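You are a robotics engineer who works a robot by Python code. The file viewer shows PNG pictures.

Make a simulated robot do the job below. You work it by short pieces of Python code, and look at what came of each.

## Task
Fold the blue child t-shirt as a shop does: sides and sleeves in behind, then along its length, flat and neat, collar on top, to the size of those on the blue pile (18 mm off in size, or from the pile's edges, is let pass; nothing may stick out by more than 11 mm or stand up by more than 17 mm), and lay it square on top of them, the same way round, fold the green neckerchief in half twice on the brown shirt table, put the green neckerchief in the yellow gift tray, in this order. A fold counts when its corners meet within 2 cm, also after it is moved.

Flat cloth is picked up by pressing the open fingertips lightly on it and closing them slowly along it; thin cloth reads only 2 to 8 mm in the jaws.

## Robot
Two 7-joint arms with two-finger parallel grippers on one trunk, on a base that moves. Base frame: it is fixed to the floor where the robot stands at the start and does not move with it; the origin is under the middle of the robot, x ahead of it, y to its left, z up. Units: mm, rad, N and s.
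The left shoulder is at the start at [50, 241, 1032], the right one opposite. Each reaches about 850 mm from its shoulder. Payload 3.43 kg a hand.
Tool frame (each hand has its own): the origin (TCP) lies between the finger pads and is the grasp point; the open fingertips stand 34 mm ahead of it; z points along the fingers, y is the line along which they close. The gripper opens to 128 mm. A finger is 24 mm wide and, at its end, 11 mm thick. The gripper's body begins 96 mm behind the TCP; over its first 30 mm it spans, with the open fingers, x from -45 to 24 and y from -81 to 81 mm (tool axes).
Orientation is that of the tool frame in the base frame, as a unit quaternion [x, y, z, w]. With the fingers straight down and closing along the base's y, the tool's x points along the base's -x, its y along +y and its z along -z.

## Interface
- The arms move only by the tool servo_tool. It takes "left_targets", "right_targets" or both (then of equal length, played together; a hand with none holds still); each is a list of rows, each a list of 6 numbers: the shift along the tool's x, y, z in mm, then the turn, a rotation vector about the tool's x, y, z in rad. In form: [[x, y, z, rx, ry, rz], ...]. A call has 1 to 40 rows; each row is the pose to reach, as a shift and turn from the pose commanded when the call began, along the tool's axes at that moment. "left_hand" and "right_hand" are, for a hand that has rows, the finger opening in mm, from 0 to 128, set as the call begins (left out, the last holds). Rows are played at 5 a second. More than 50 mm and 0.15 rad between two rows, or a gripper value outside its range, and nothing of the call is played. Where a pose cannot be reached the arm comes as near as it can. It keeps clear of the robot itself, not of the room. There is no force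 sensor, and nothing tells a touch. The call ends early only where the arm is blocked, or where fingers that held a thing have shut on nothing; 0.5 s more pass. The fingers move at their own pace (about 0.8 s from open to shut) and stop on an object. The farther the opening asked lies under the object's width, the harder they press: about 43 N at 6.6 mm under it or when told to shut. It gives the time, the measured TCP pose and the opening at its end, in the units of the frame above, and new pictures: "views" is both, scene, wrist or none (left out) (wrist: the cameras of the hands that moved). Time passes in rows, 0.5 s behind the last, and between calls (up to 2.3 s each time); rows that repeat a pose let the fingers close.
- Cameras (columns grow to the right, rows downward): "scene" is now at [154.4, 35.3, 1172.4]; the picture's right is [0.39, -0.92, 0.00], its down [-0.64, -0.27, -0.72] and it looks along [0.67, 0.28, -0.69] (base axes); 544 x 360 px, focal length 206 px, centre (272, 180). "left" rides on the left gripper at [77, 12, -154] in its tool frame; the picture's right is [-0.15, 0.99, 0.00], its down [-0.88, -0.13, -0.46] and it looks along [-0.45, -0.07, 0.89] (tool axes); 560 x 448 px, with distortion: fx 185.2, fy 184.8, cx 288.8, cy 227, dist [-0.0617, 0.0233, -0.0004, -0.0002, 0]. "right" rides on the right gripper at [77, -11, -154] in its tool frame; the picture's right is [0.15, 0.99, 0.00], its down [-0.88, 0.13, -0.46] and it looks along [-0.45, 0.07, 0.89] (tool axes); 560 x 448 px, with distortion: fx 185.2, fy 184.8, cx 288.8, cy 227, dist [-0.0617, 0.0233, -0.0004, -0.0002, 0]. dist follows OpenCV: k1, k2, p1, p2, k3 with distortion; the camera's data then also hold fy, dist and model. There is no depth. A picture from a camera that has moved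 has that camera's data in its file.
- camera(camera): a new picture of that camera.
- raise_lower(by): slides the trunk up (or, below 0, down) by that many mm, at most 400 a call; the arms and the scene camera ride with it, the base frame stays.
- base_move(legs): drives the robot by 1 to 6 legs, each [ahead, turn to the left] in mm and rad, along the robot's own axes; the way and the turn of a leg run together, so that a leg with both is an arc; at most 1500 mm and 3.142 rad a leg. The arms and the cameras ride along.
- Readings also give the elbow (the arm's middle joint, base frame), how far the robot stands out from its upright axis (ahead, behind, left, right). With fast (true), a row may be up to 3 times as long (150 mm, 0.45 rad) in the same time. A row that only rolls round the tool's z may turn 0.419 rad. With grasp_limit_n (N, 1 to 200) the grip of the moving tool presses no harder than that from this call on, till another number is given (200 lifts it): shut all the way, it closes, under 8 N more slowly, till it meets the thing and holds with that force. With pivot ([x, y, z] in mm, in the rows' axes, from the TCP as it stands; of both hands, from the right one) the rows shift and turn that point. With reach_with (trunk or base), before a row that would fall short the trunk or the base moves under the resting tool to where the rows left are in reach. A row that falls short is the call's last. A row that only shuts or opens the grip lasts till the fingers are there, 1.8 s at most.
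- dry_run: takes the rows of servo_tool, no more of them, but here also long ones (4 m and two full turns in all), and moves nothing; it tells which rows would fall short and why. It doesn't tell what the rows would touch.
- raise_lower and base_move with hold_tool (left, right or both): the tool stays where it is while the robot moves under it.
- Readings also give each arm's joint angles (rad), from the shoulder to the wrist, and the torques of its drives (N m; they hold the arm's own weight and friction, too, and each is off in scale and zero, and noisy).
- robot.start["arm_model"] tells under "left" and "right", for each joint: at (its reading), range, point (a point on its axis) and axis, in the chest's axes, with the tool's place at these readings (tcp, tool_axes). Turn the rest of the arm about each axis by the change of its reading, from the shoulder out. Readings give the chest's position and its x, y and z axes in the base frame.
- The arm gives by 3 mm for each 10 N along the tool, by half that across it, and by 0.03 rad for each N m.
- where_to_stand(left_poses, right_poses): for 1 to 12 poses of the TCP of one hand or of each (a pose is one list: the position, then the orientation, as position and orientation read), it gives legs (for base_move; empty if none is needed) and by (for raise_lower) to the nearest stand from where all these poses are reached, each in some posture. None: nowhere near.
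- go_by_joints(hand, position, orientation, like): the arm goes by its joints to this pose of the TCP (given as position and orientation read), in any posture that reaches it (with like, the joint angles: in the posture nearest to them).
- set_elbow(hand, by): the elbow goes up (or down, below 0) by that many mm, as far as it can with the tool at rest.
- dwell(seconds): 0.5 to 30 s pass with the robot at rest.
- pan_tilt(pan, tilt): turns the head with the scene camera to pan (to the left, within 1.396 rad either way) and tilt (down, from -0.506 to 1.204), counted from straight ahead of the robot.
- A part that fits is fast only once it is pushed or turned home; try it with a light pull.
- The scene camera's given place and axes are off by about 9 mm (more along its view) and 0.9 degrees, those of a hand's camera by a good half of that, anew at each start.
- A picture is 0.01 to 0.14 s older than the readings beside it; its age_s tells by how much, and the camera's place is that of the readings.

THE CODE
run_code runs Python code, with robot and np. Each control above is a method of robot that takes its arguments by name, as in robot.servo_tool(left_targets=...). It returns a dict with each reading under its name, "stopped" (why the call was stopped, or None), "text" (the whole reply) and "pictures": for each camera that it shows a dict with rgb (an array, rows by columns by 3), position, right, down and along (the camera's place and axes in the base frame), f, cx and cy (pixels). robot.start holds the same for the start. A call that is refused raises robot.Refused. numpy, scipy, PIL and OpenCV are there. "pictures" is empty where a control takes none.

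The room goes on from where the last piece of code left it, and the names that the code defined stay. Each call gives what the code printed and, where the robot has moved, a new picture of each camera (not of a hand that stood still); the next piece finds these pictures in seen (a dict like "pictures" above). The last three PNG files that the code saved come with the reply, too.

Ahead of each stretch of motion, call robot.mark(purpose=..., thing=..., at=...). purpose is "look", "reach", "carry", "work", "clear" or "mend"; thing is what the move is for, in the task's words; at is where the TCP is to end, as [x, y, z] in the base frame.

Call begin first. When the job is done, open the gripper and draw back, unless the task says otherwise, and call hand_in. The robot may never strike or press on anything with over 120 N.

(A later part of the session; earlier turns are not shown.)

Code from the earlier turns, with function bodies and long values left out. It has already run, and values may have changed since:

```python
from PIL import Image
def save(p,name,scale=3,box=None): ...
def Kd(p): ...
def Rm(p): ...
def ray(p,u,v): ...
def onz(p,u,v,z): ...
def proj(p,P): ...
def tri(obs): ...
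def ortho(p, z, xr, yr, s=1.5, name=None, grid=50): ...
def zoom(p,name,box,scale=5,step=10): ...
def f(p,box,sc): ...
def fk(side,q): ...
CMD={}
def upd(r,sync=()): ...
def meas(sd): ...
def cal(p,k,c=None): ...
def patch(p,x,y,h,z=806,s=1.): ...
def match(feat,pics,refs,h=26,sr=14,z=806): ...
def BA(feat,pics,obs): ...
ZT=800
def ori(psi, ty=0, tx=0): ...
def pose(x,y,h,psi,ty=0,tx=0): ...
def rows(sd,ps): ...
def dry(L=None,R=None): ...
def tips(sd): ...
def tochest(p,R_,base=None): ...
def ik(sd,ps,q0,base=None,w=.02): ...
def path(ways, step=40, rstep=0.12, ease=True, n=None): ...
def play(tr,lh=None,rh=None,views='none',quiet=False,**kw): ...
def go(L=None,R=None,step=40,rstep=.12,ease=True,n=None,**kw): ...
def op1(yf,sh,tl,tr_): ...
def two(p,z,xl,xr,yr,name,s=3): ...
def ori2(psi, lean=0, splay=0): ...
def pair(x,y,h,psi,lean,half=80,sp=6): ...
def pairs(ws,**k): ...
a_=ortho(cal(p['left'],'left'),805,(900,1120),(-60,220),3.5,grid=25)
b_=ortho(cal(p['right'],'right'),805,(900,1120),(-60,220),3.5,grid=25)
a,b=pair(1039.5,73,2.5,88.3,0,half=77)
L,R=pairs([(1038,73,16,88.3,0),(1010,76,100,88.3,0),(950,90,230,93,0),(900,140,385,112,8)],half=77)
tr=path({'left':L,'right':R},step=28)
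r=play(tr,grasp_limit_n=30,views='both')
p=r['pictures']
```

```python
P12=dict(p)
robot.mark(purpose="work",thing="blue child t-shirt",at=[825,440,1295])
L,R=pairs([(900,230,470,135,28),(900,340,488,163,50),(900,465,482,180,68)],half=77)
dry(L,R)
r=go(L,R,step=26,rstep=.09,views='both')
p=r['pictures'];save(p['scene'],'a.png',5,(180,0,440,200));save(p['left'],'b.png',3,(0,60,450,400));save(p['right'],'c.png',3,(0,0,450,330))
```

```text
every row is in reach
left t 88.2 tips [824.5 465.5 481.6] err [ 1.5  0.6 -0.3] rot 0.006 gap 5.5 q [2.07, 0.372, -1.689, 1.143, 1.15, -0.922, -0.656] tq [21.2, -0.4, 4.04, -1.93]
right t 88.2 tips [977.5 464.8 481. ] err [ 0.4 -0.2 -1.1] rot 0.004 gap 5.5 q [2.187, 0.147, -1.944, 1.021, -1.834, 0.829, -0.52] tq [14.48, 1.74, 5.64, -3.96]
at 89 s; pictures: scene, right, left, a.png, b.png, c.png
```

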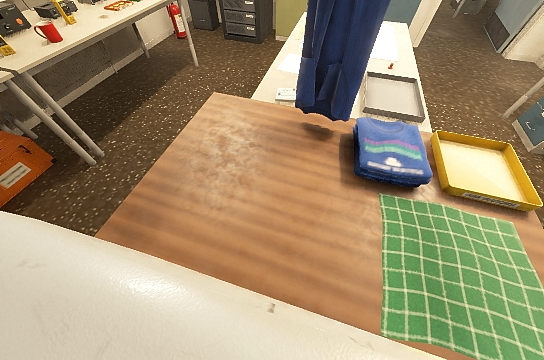

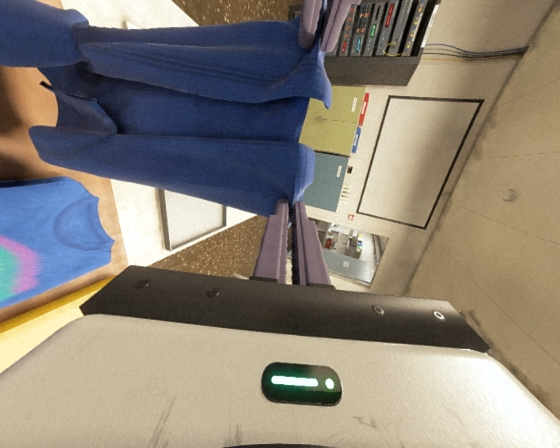

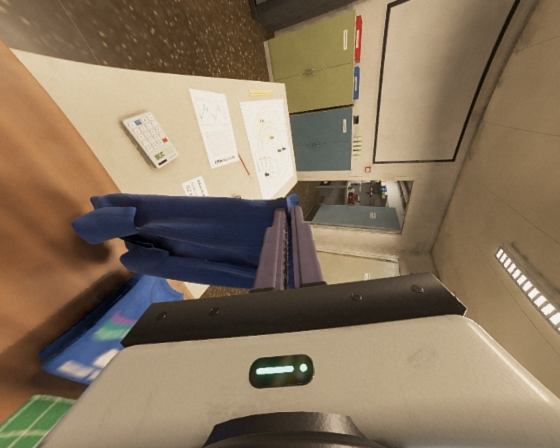

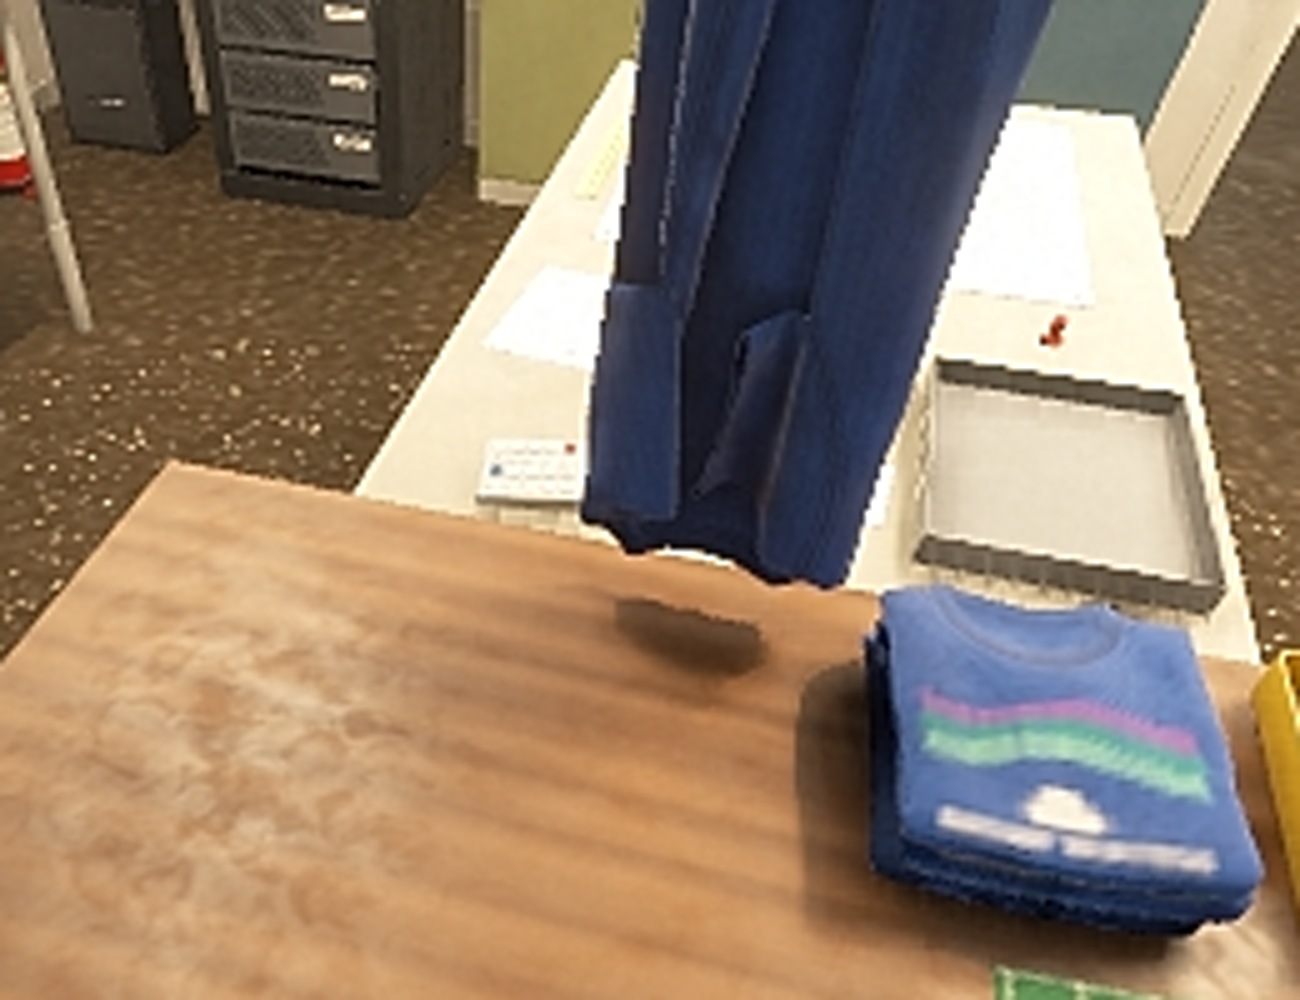

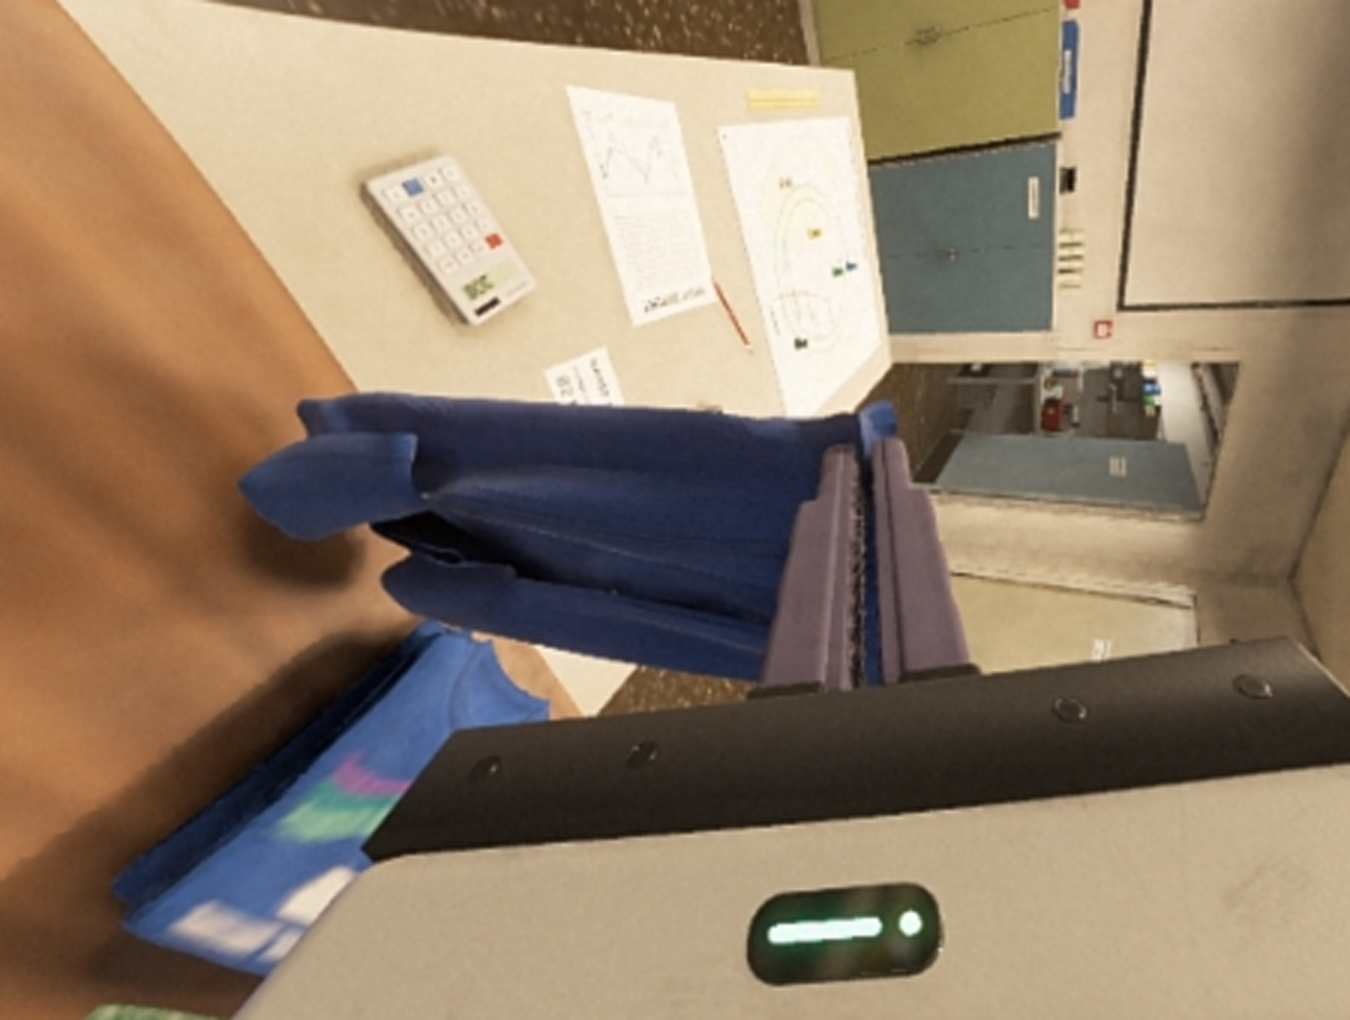

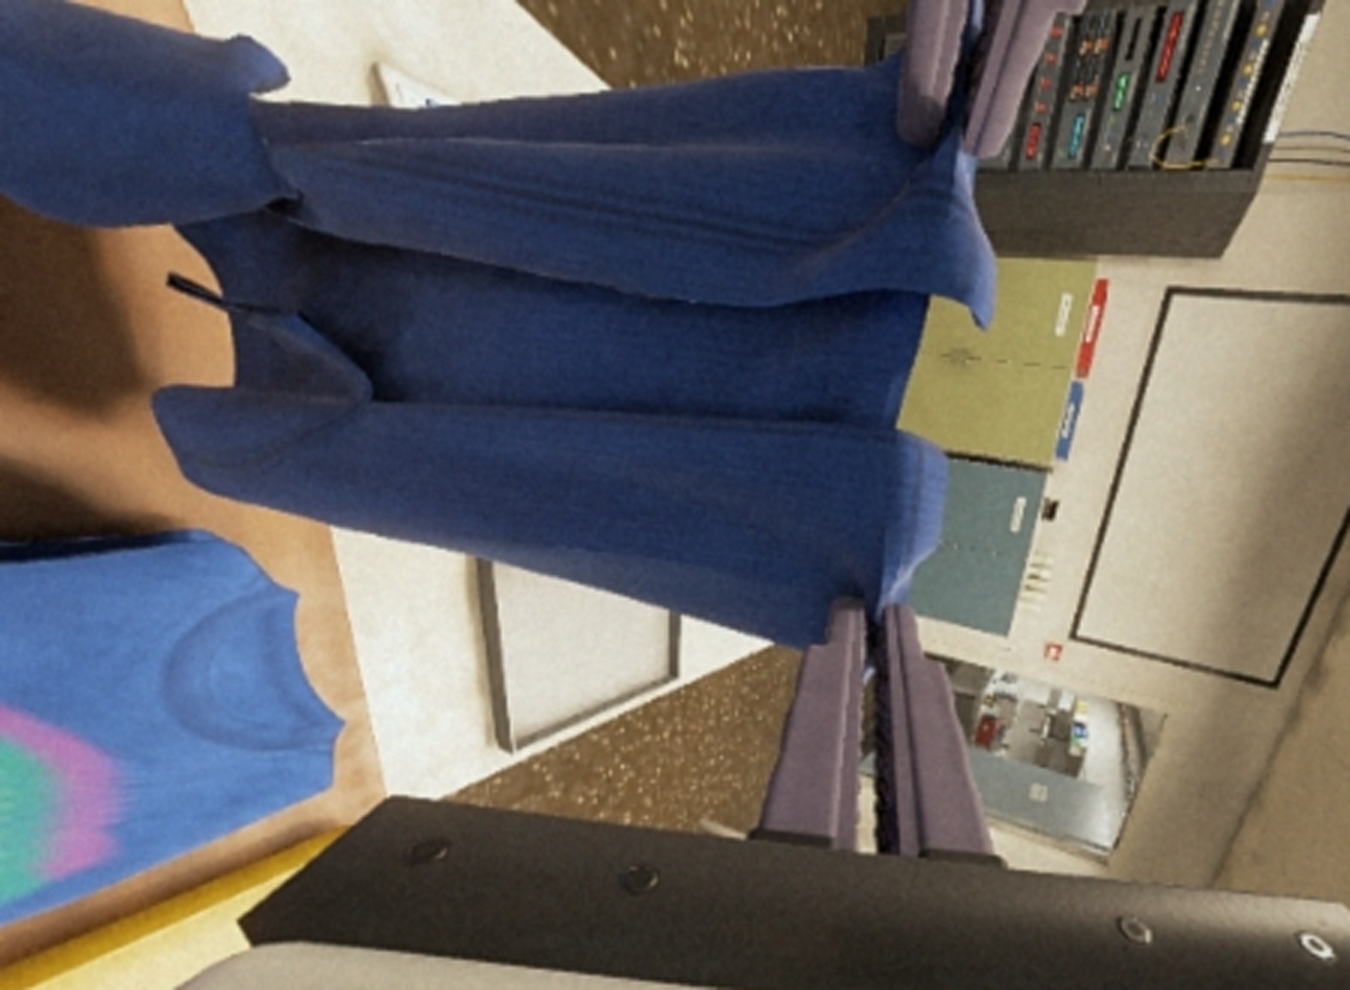

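```python
P13={k:robot.camera(camera=k)['pictures'][k] for k in('scene','left','right')}
def bright(im,g=.55): return (255*(im/255.)**g).astype(np.uint8)
save(bright(P13['scene']['rgb']),'a.png',11,(280,20,390,135));save(bright(P13['left']['rgb']),'b.png',9,(60,180,210,300));save(bright(P13['right']['rgb']),'c.png',8,(0,0,160,190))
```

```text
at 92 s; pictures: a.png, b.png, c.png
```

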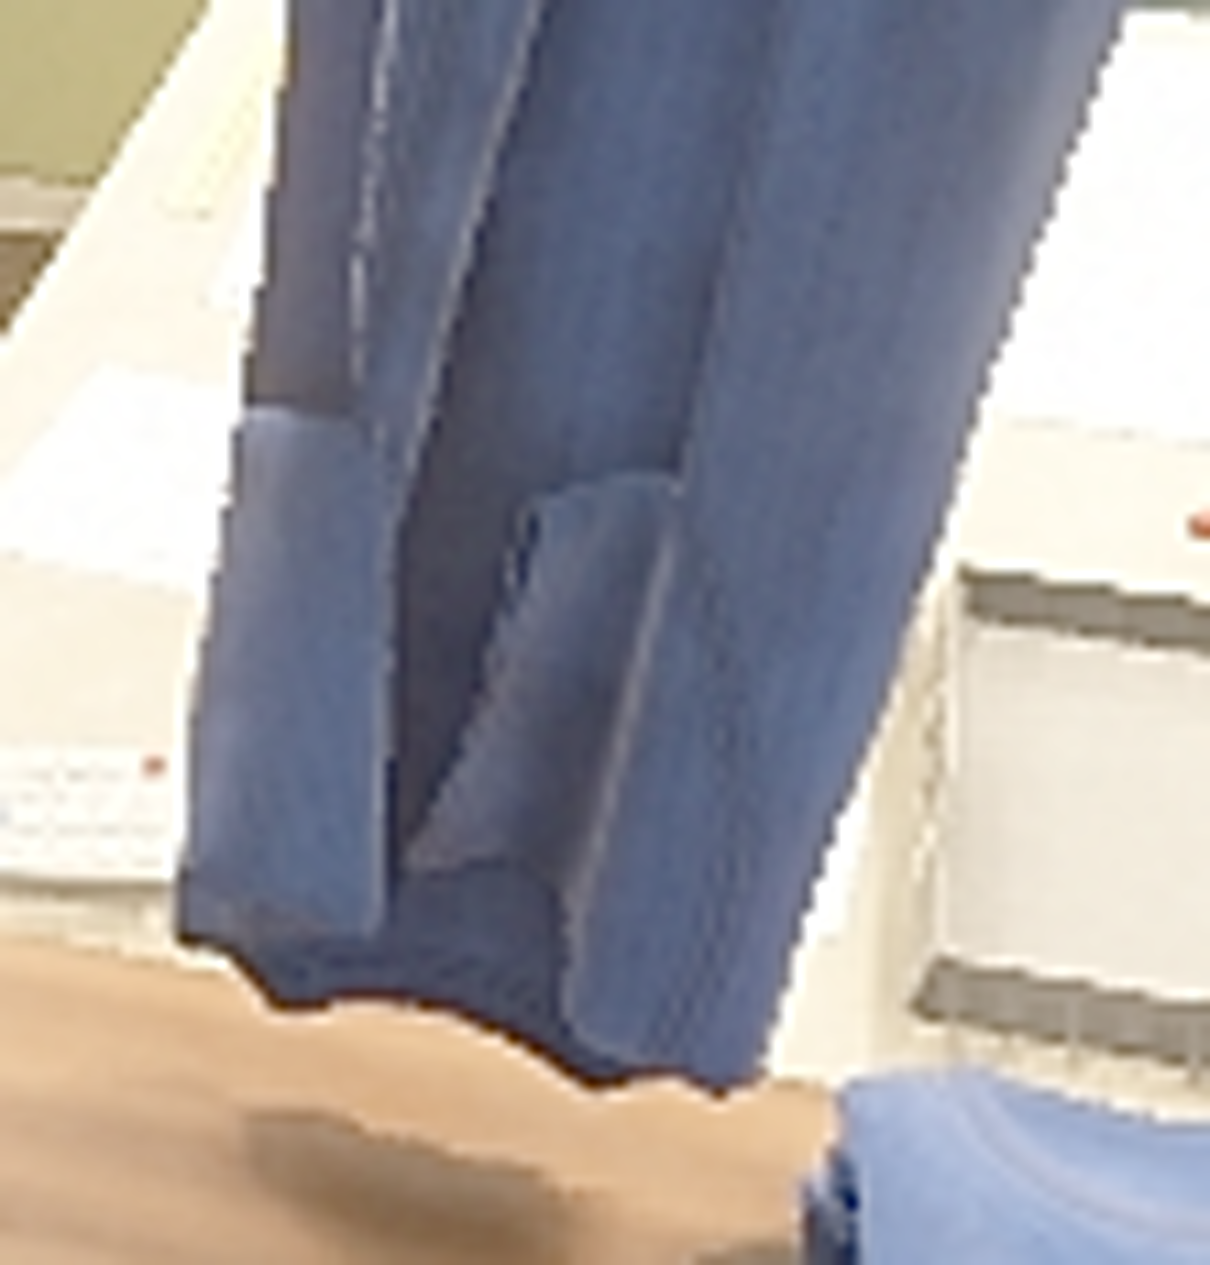

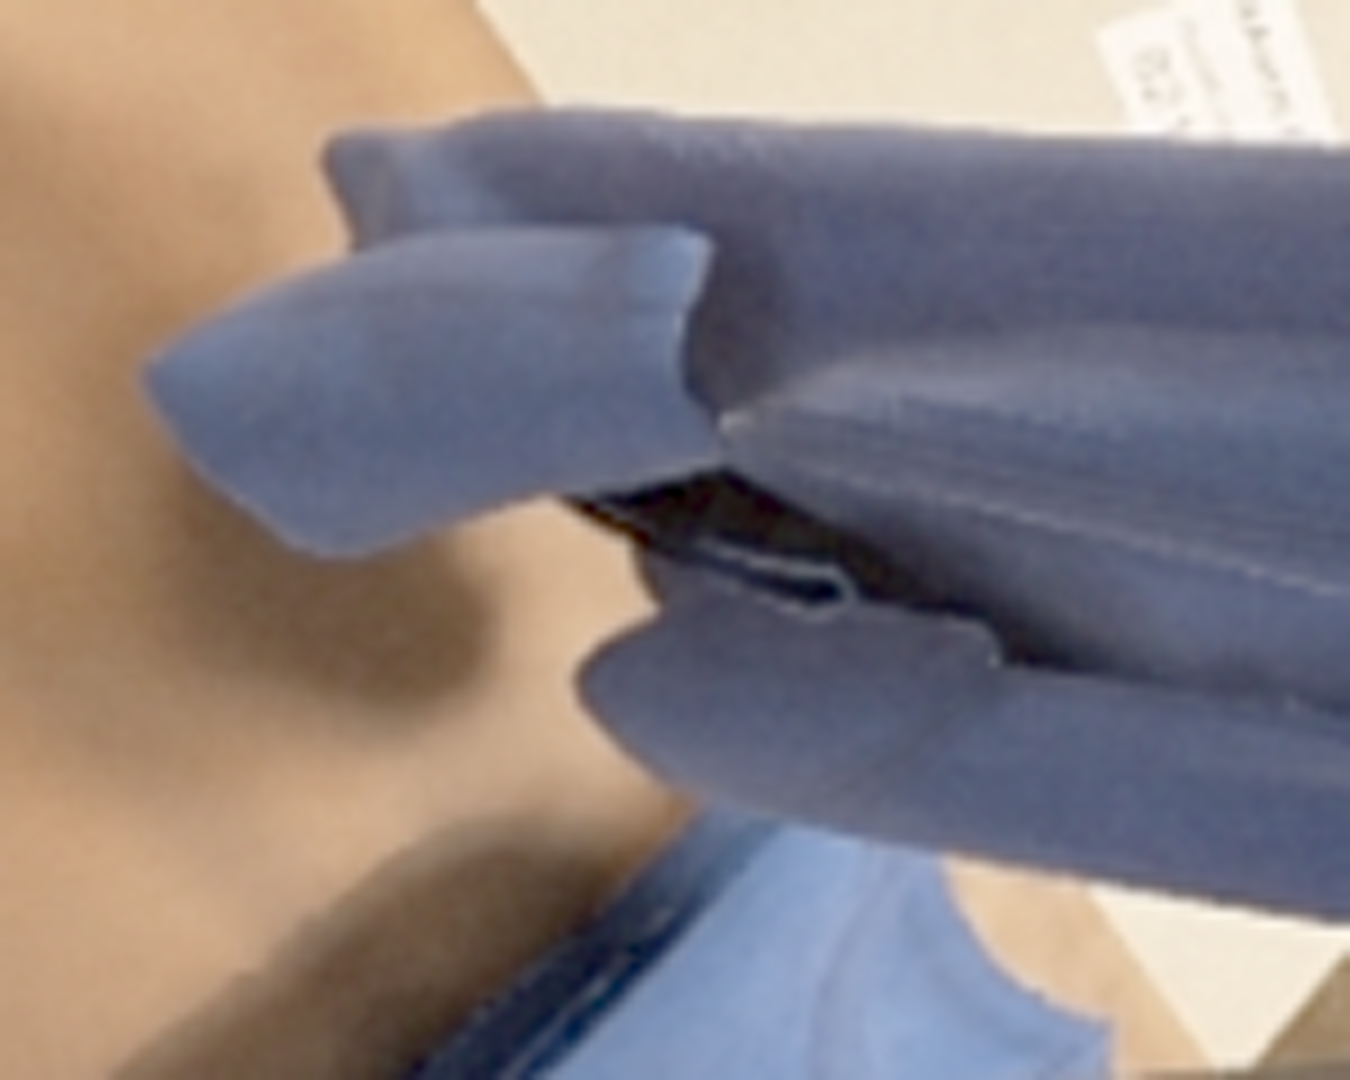

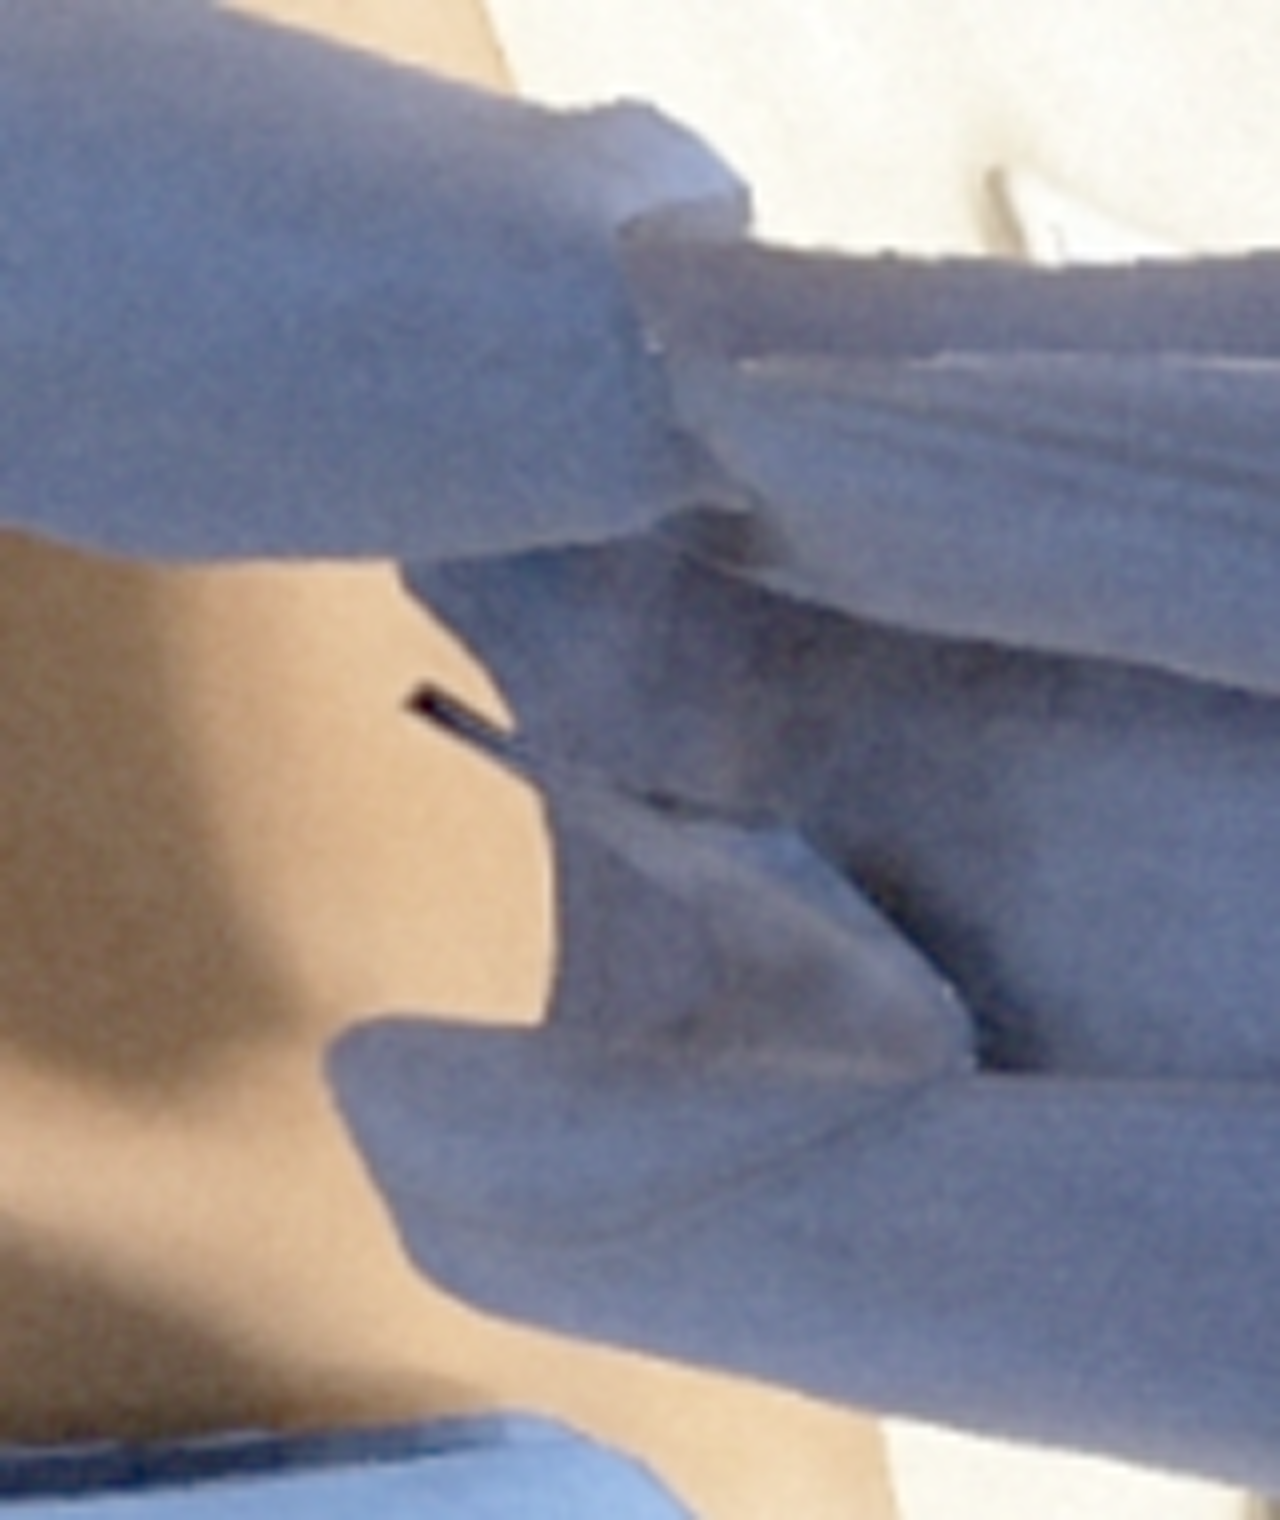

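```python
Sq=f(cal(P13['scene'],'scene'),(280,20),11);Lq=f(cal(P13['left'],'left'),(60,180),9);Rq=f(cal(P13['right'],'right'),(0,0),8)
for k,o in {'Lcuff':[Lq(710,238),Rq(745,205),Sq(245,412)],'Larmpit':[Lq(722,450),Rq(745,505),Sq(400,510)],'Ltip':[Lq(143,378),Sq(195,895)],'Lbend':[Lq(320,555),Sq(370,935)],'Lshoulder':[Lq(328,145),Sq(180,935)],'Rarmpit':[Lq(1000,660),Rq(975,1070),Sq(685,490)],'Rtip':[Lq(555,497),Rq(410,700),Sq(405,865)],'Rbend':[Lq(578,685),Rq(328,1055),Sq(570,1015)]}.items():
    X_,e=tri(o);print(k,(X_-[0,0,ZT]).round(0),np.round(e,1).tolist())
ims=[ortho(cal(p_,k),853,(975,1275),(215,535),2.2,grid=25) for k,p_ in [('scene',P12['scene']),('right',P12['right']),('left',P12['left']),('right',P13['right'])]]
Image.fromarray(np.vstack([np.hstack(ims[:2]),np.hstack(ims[2:])])).save('a.png')
```

```text
Lcuff [817. 456. 216.] [[-1.4, -0.1], [1.6, -0.6], [0.7, 0.1]]
Larmpit [857. 447. 204.] [[1.3, -1.3], [-3.9, 2.9], [-1.0, -0.9]]
Ltip [826. 407. 109.] [[-0.4, -0.2], [0.1, -0.0]]
Lbend [874. 411. 104.] [[1.2, 0.6], [-0.6, 0.2]]
Lshoulder [811. 474.  50.] [[0.6, 0.4], [-0.3, 0.1]]
Rarmpit [927. 463. 210.] [[-0.1, 0.0], [0.3, 1.0], [-0.4, -0.1]]
Rtip [882. 447. 106.] [[-1.0, -0.8], [-0.7, -0.7], [0.9, -0.2]]
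Rbend [939. 436.  74.] [[-0.4, 0.6], [0.7, -2.7], [1.0, 0.3]]
at 92 s; pictures: a.png
```

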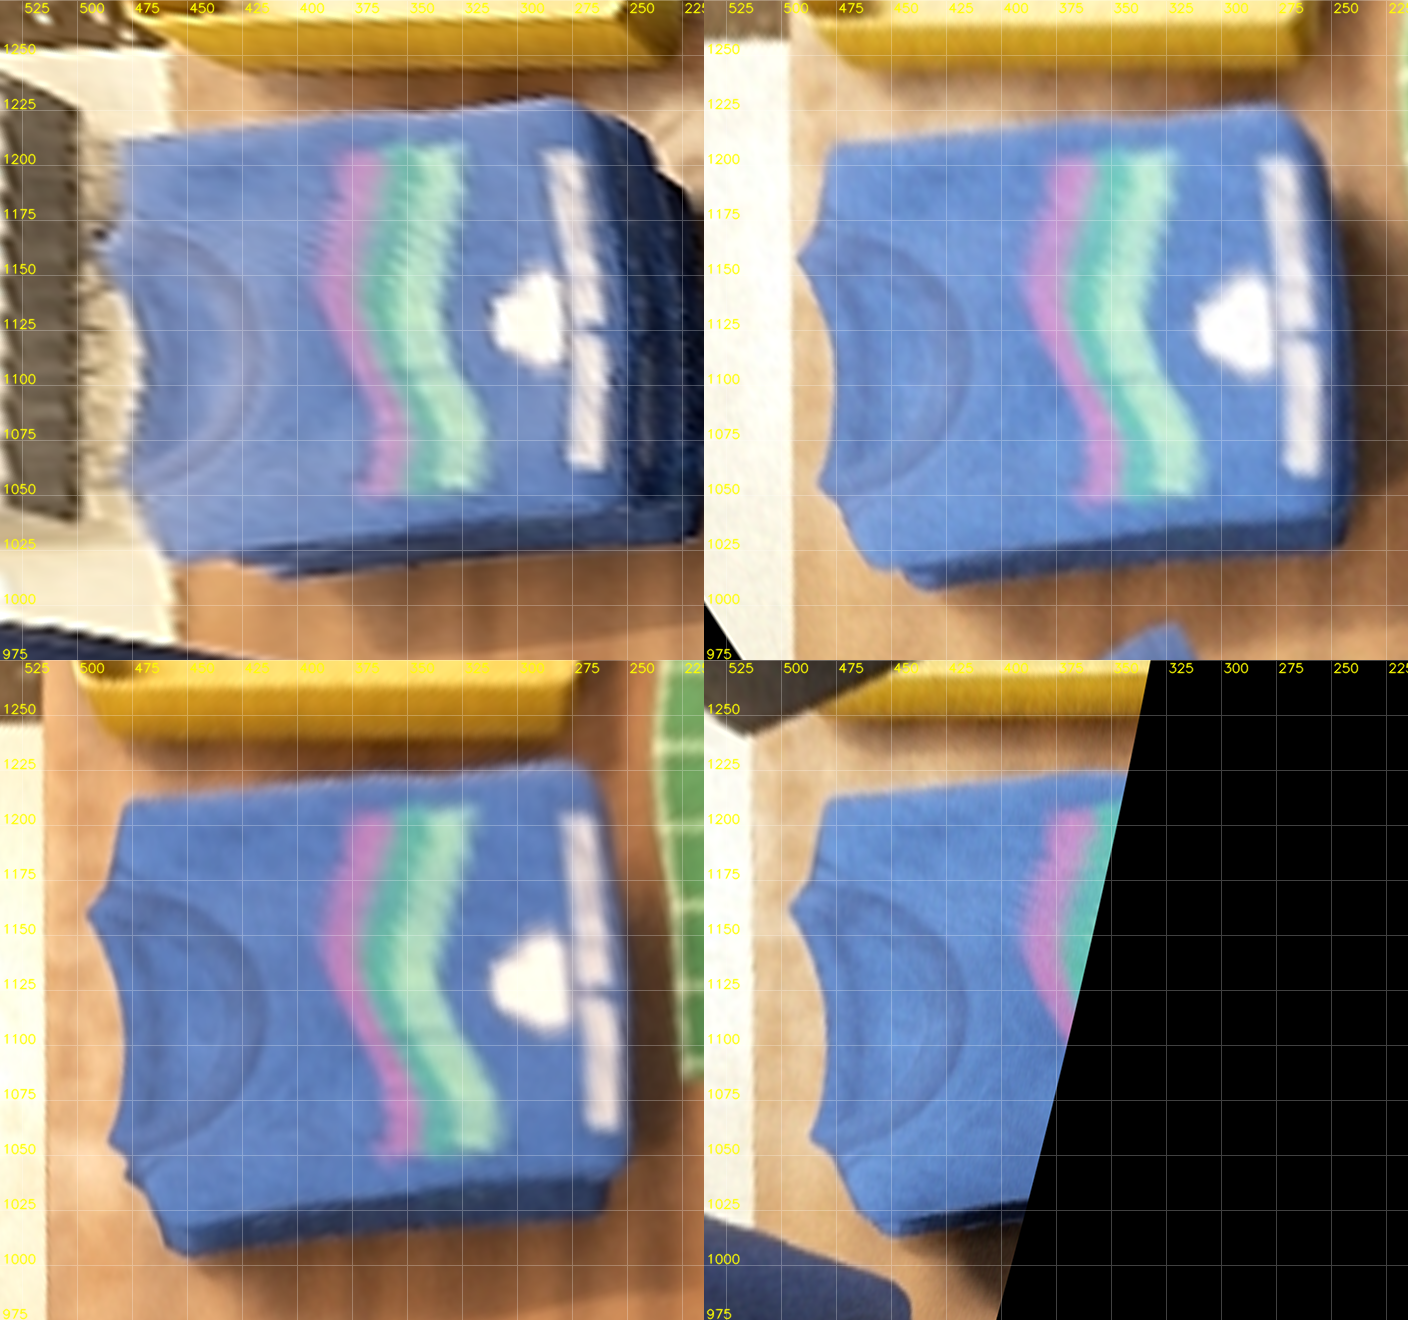

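```python
robot.mark(purpose="work",thing="blue child t-shirt",at=[823,0,842])
L,R=pairs([(900,438,448,180,64),(897,330,335,180,55),(893,215,222,180,42)],half=77)
r=go(L,R,step=22,views='both')
p=r['pictures'];P14=dict(p);save(p['scene'],'a.png',5,(180,0,440,230));save(p['left'],'b.png',3,(0,60,450,400));save(p['right'],'c.png',3,(0,0,450,330))
```

```text
left t 96.0 tips [815.7 214.7 222. ] err [-0.4 -0.3  0.1] rot 0.004 gap 5.1 q [1.997, 0.759, -1.817, 2.192, 1.121, -1.237, -0.059] tq [14.93, -1.62, 4.43, -1.84]
right t 96.0 tips [970.7 214.7 221.8] err [ 0.6 -0.2 -0.1] rot 0.005 gap 5.1 q [2.208, 0.368, -2.016, 2.046, -1.904, 1.091, 0.194] tq [9.93, 0.52, 6.96, -3.33]
at 96 s; pictures: scene, right, left, a.png, b.png, c.png
```

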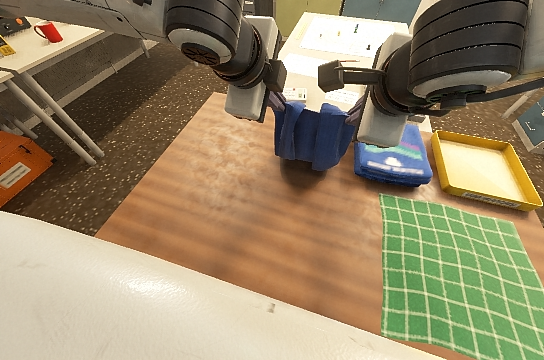

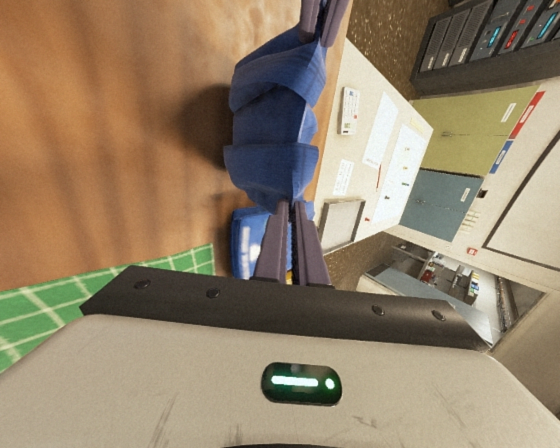

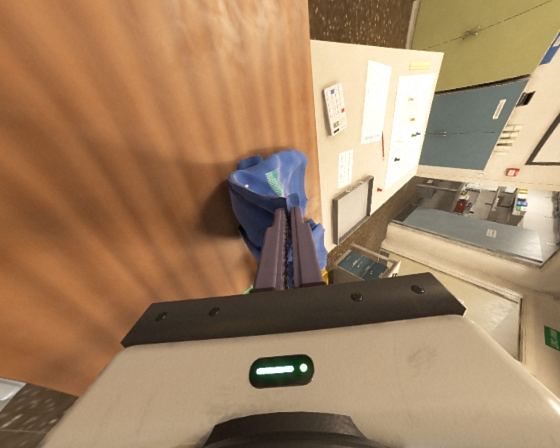

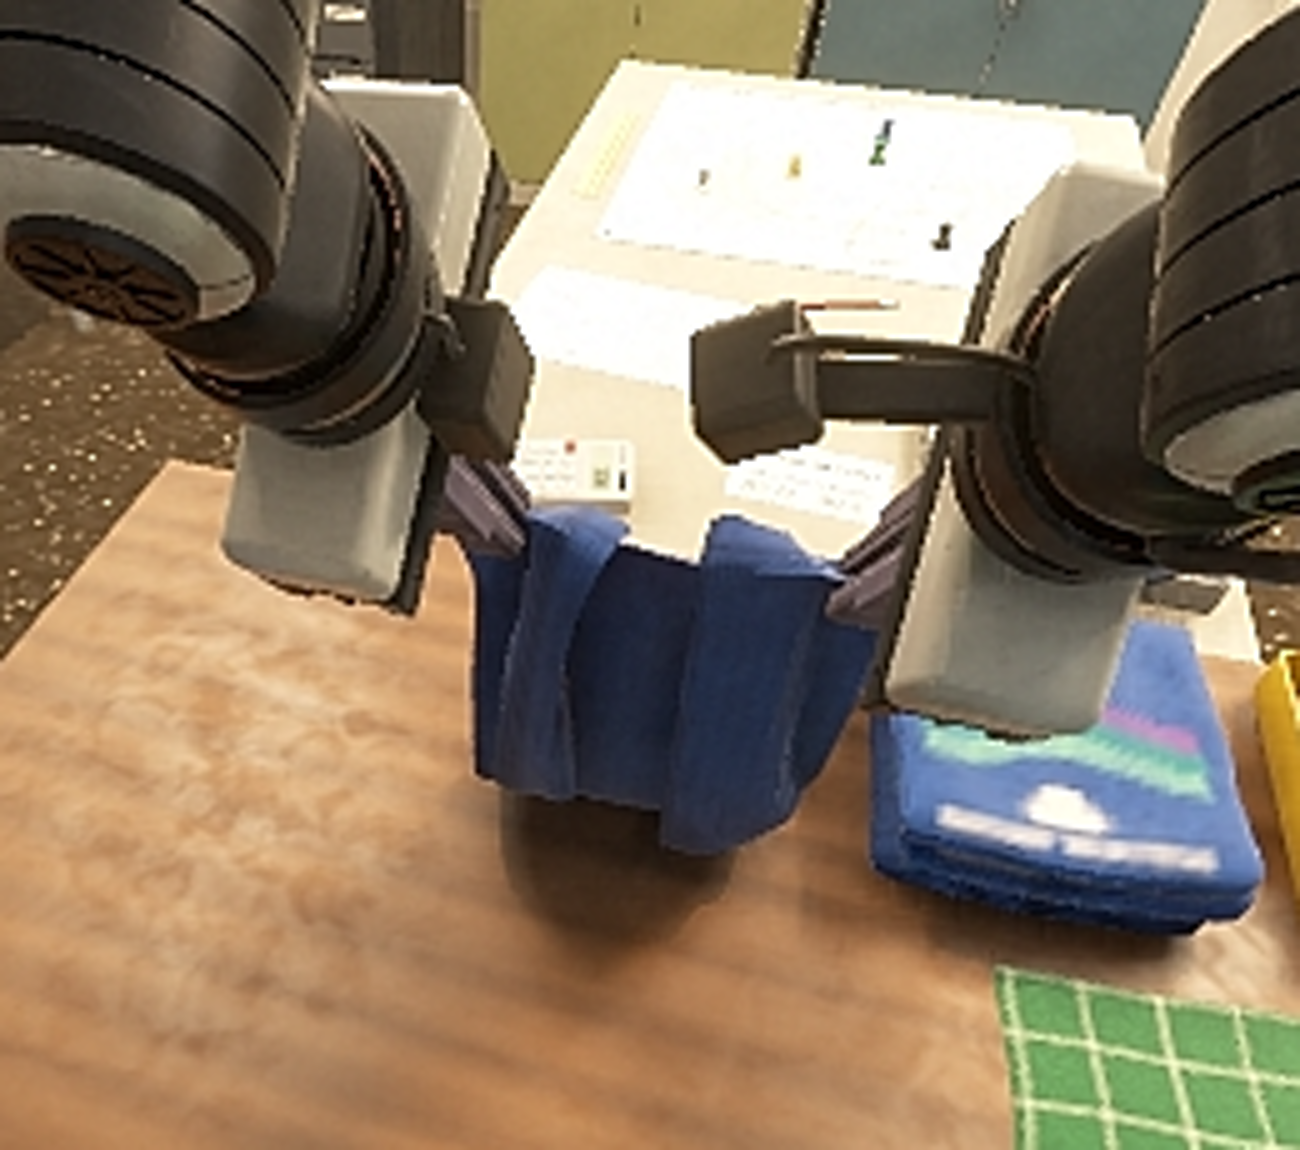

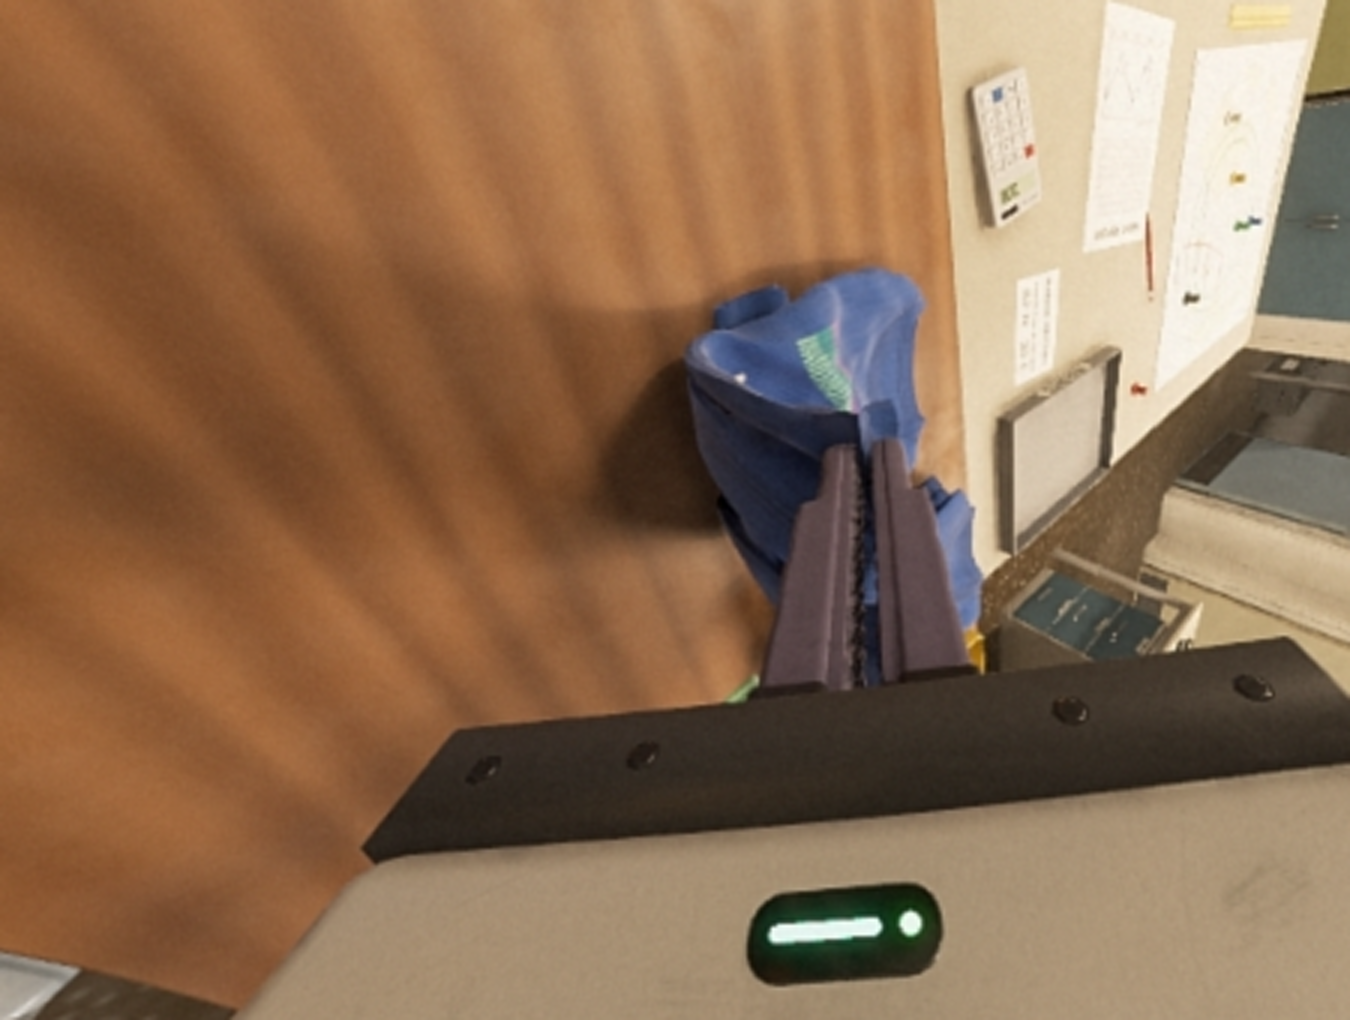

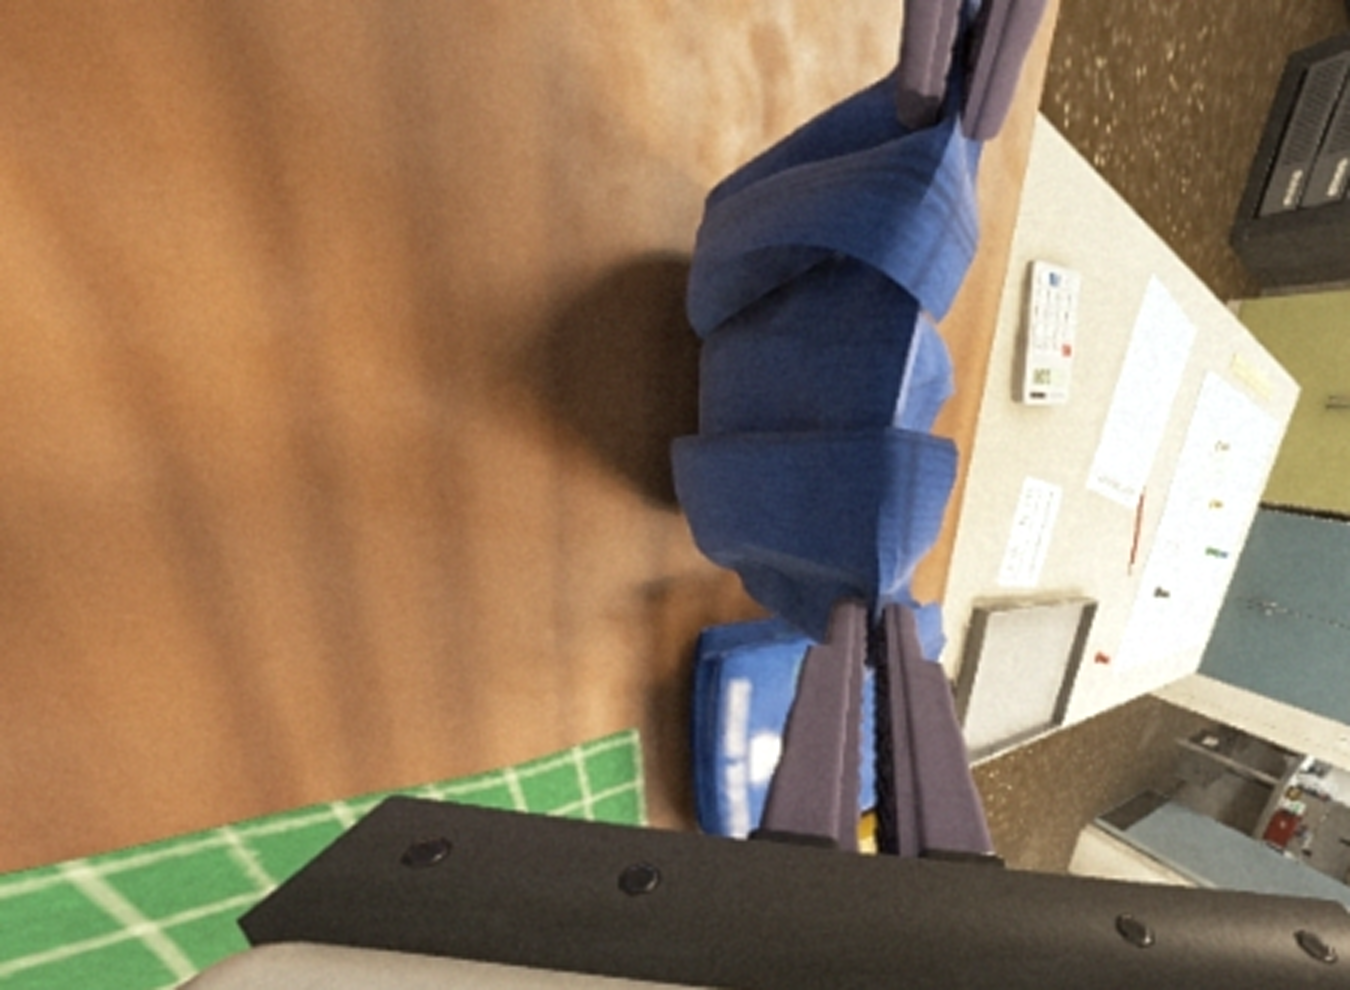

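```python
save(bright(P14['left']['rgb'],.75),'a.png',10,(210,135,340,275))
ortho(cal(P14['left'],'left'),812,(740,1040),(180,520),3,'b.png',25)
```

```text
at 96 s; pictures: a.png, b.png
```

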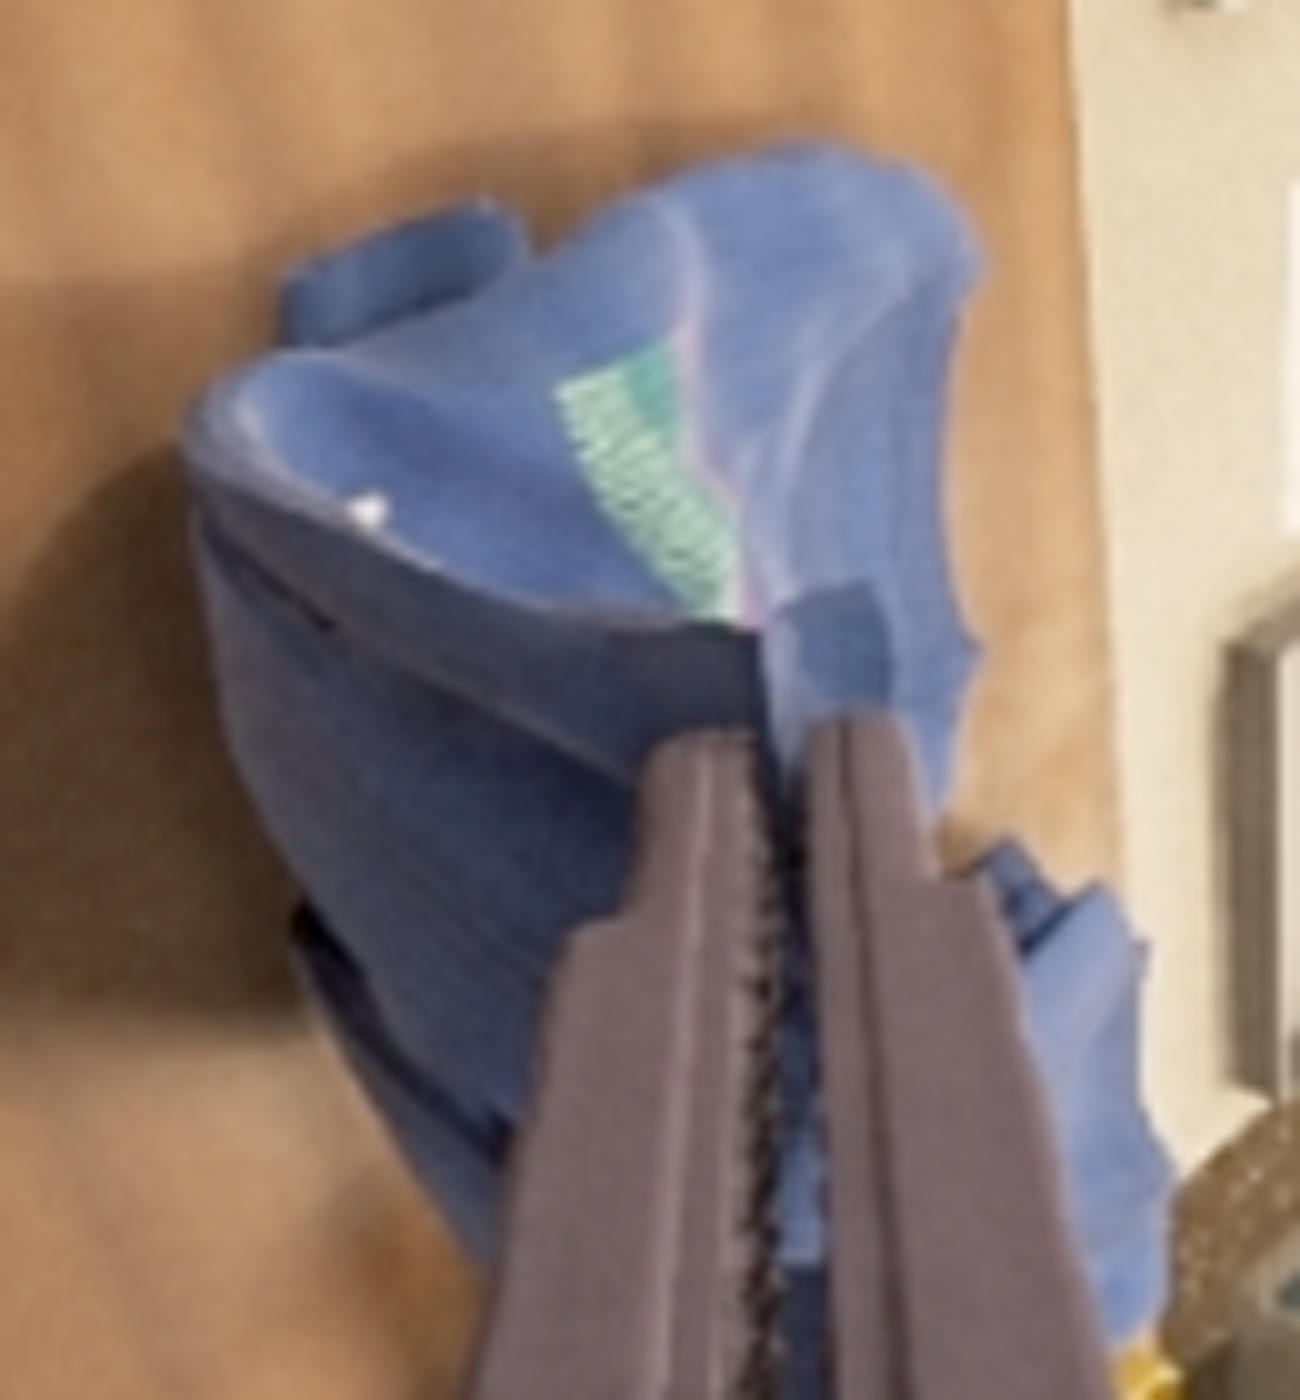

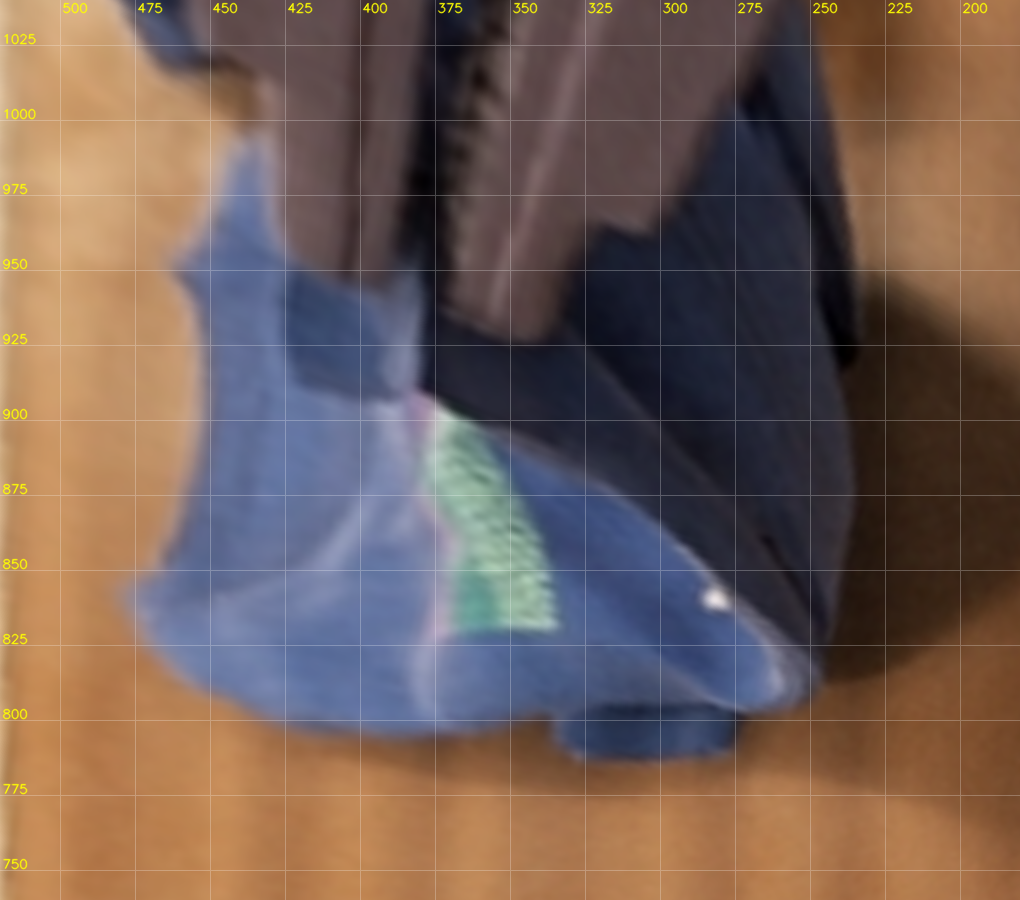

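```python
W1=[(893,235,330,180,35),(895,210,385,165,22),(890,160,388,125,4),(860,150,390,90,-12),(770,175,450,78,-42),(665,195,482,75,-60)]
W2=[(680,191,450,75,-57),(780,163,342,75,-42),(930,120,180,75,-22),(1072,78,25,75,-6),(1075,77,9,75,-5)]
L,R=pairs(W1+W2,half=77);dry(L,R)
```

```text
left hand would fall short: row 4, 5, 6, 7, 8, 10, 11 (row 4: joint 3, 6 at its end (1 is at the shoulder); short by 16.0 mm and 0.401 rad; no clear posture reaches the last pose from here; with reach_with the robot looks for a place from which the rows are in reach)
right hand would fall short: row 5 (row 5: the arm would meet the other arm; short by 102.0 mm and 0.576 rad; another posture of the arm reaches the last pose; with reach_with the robot looks for a place from which the rows are in reach)
at 99 s; pictures: scene
```

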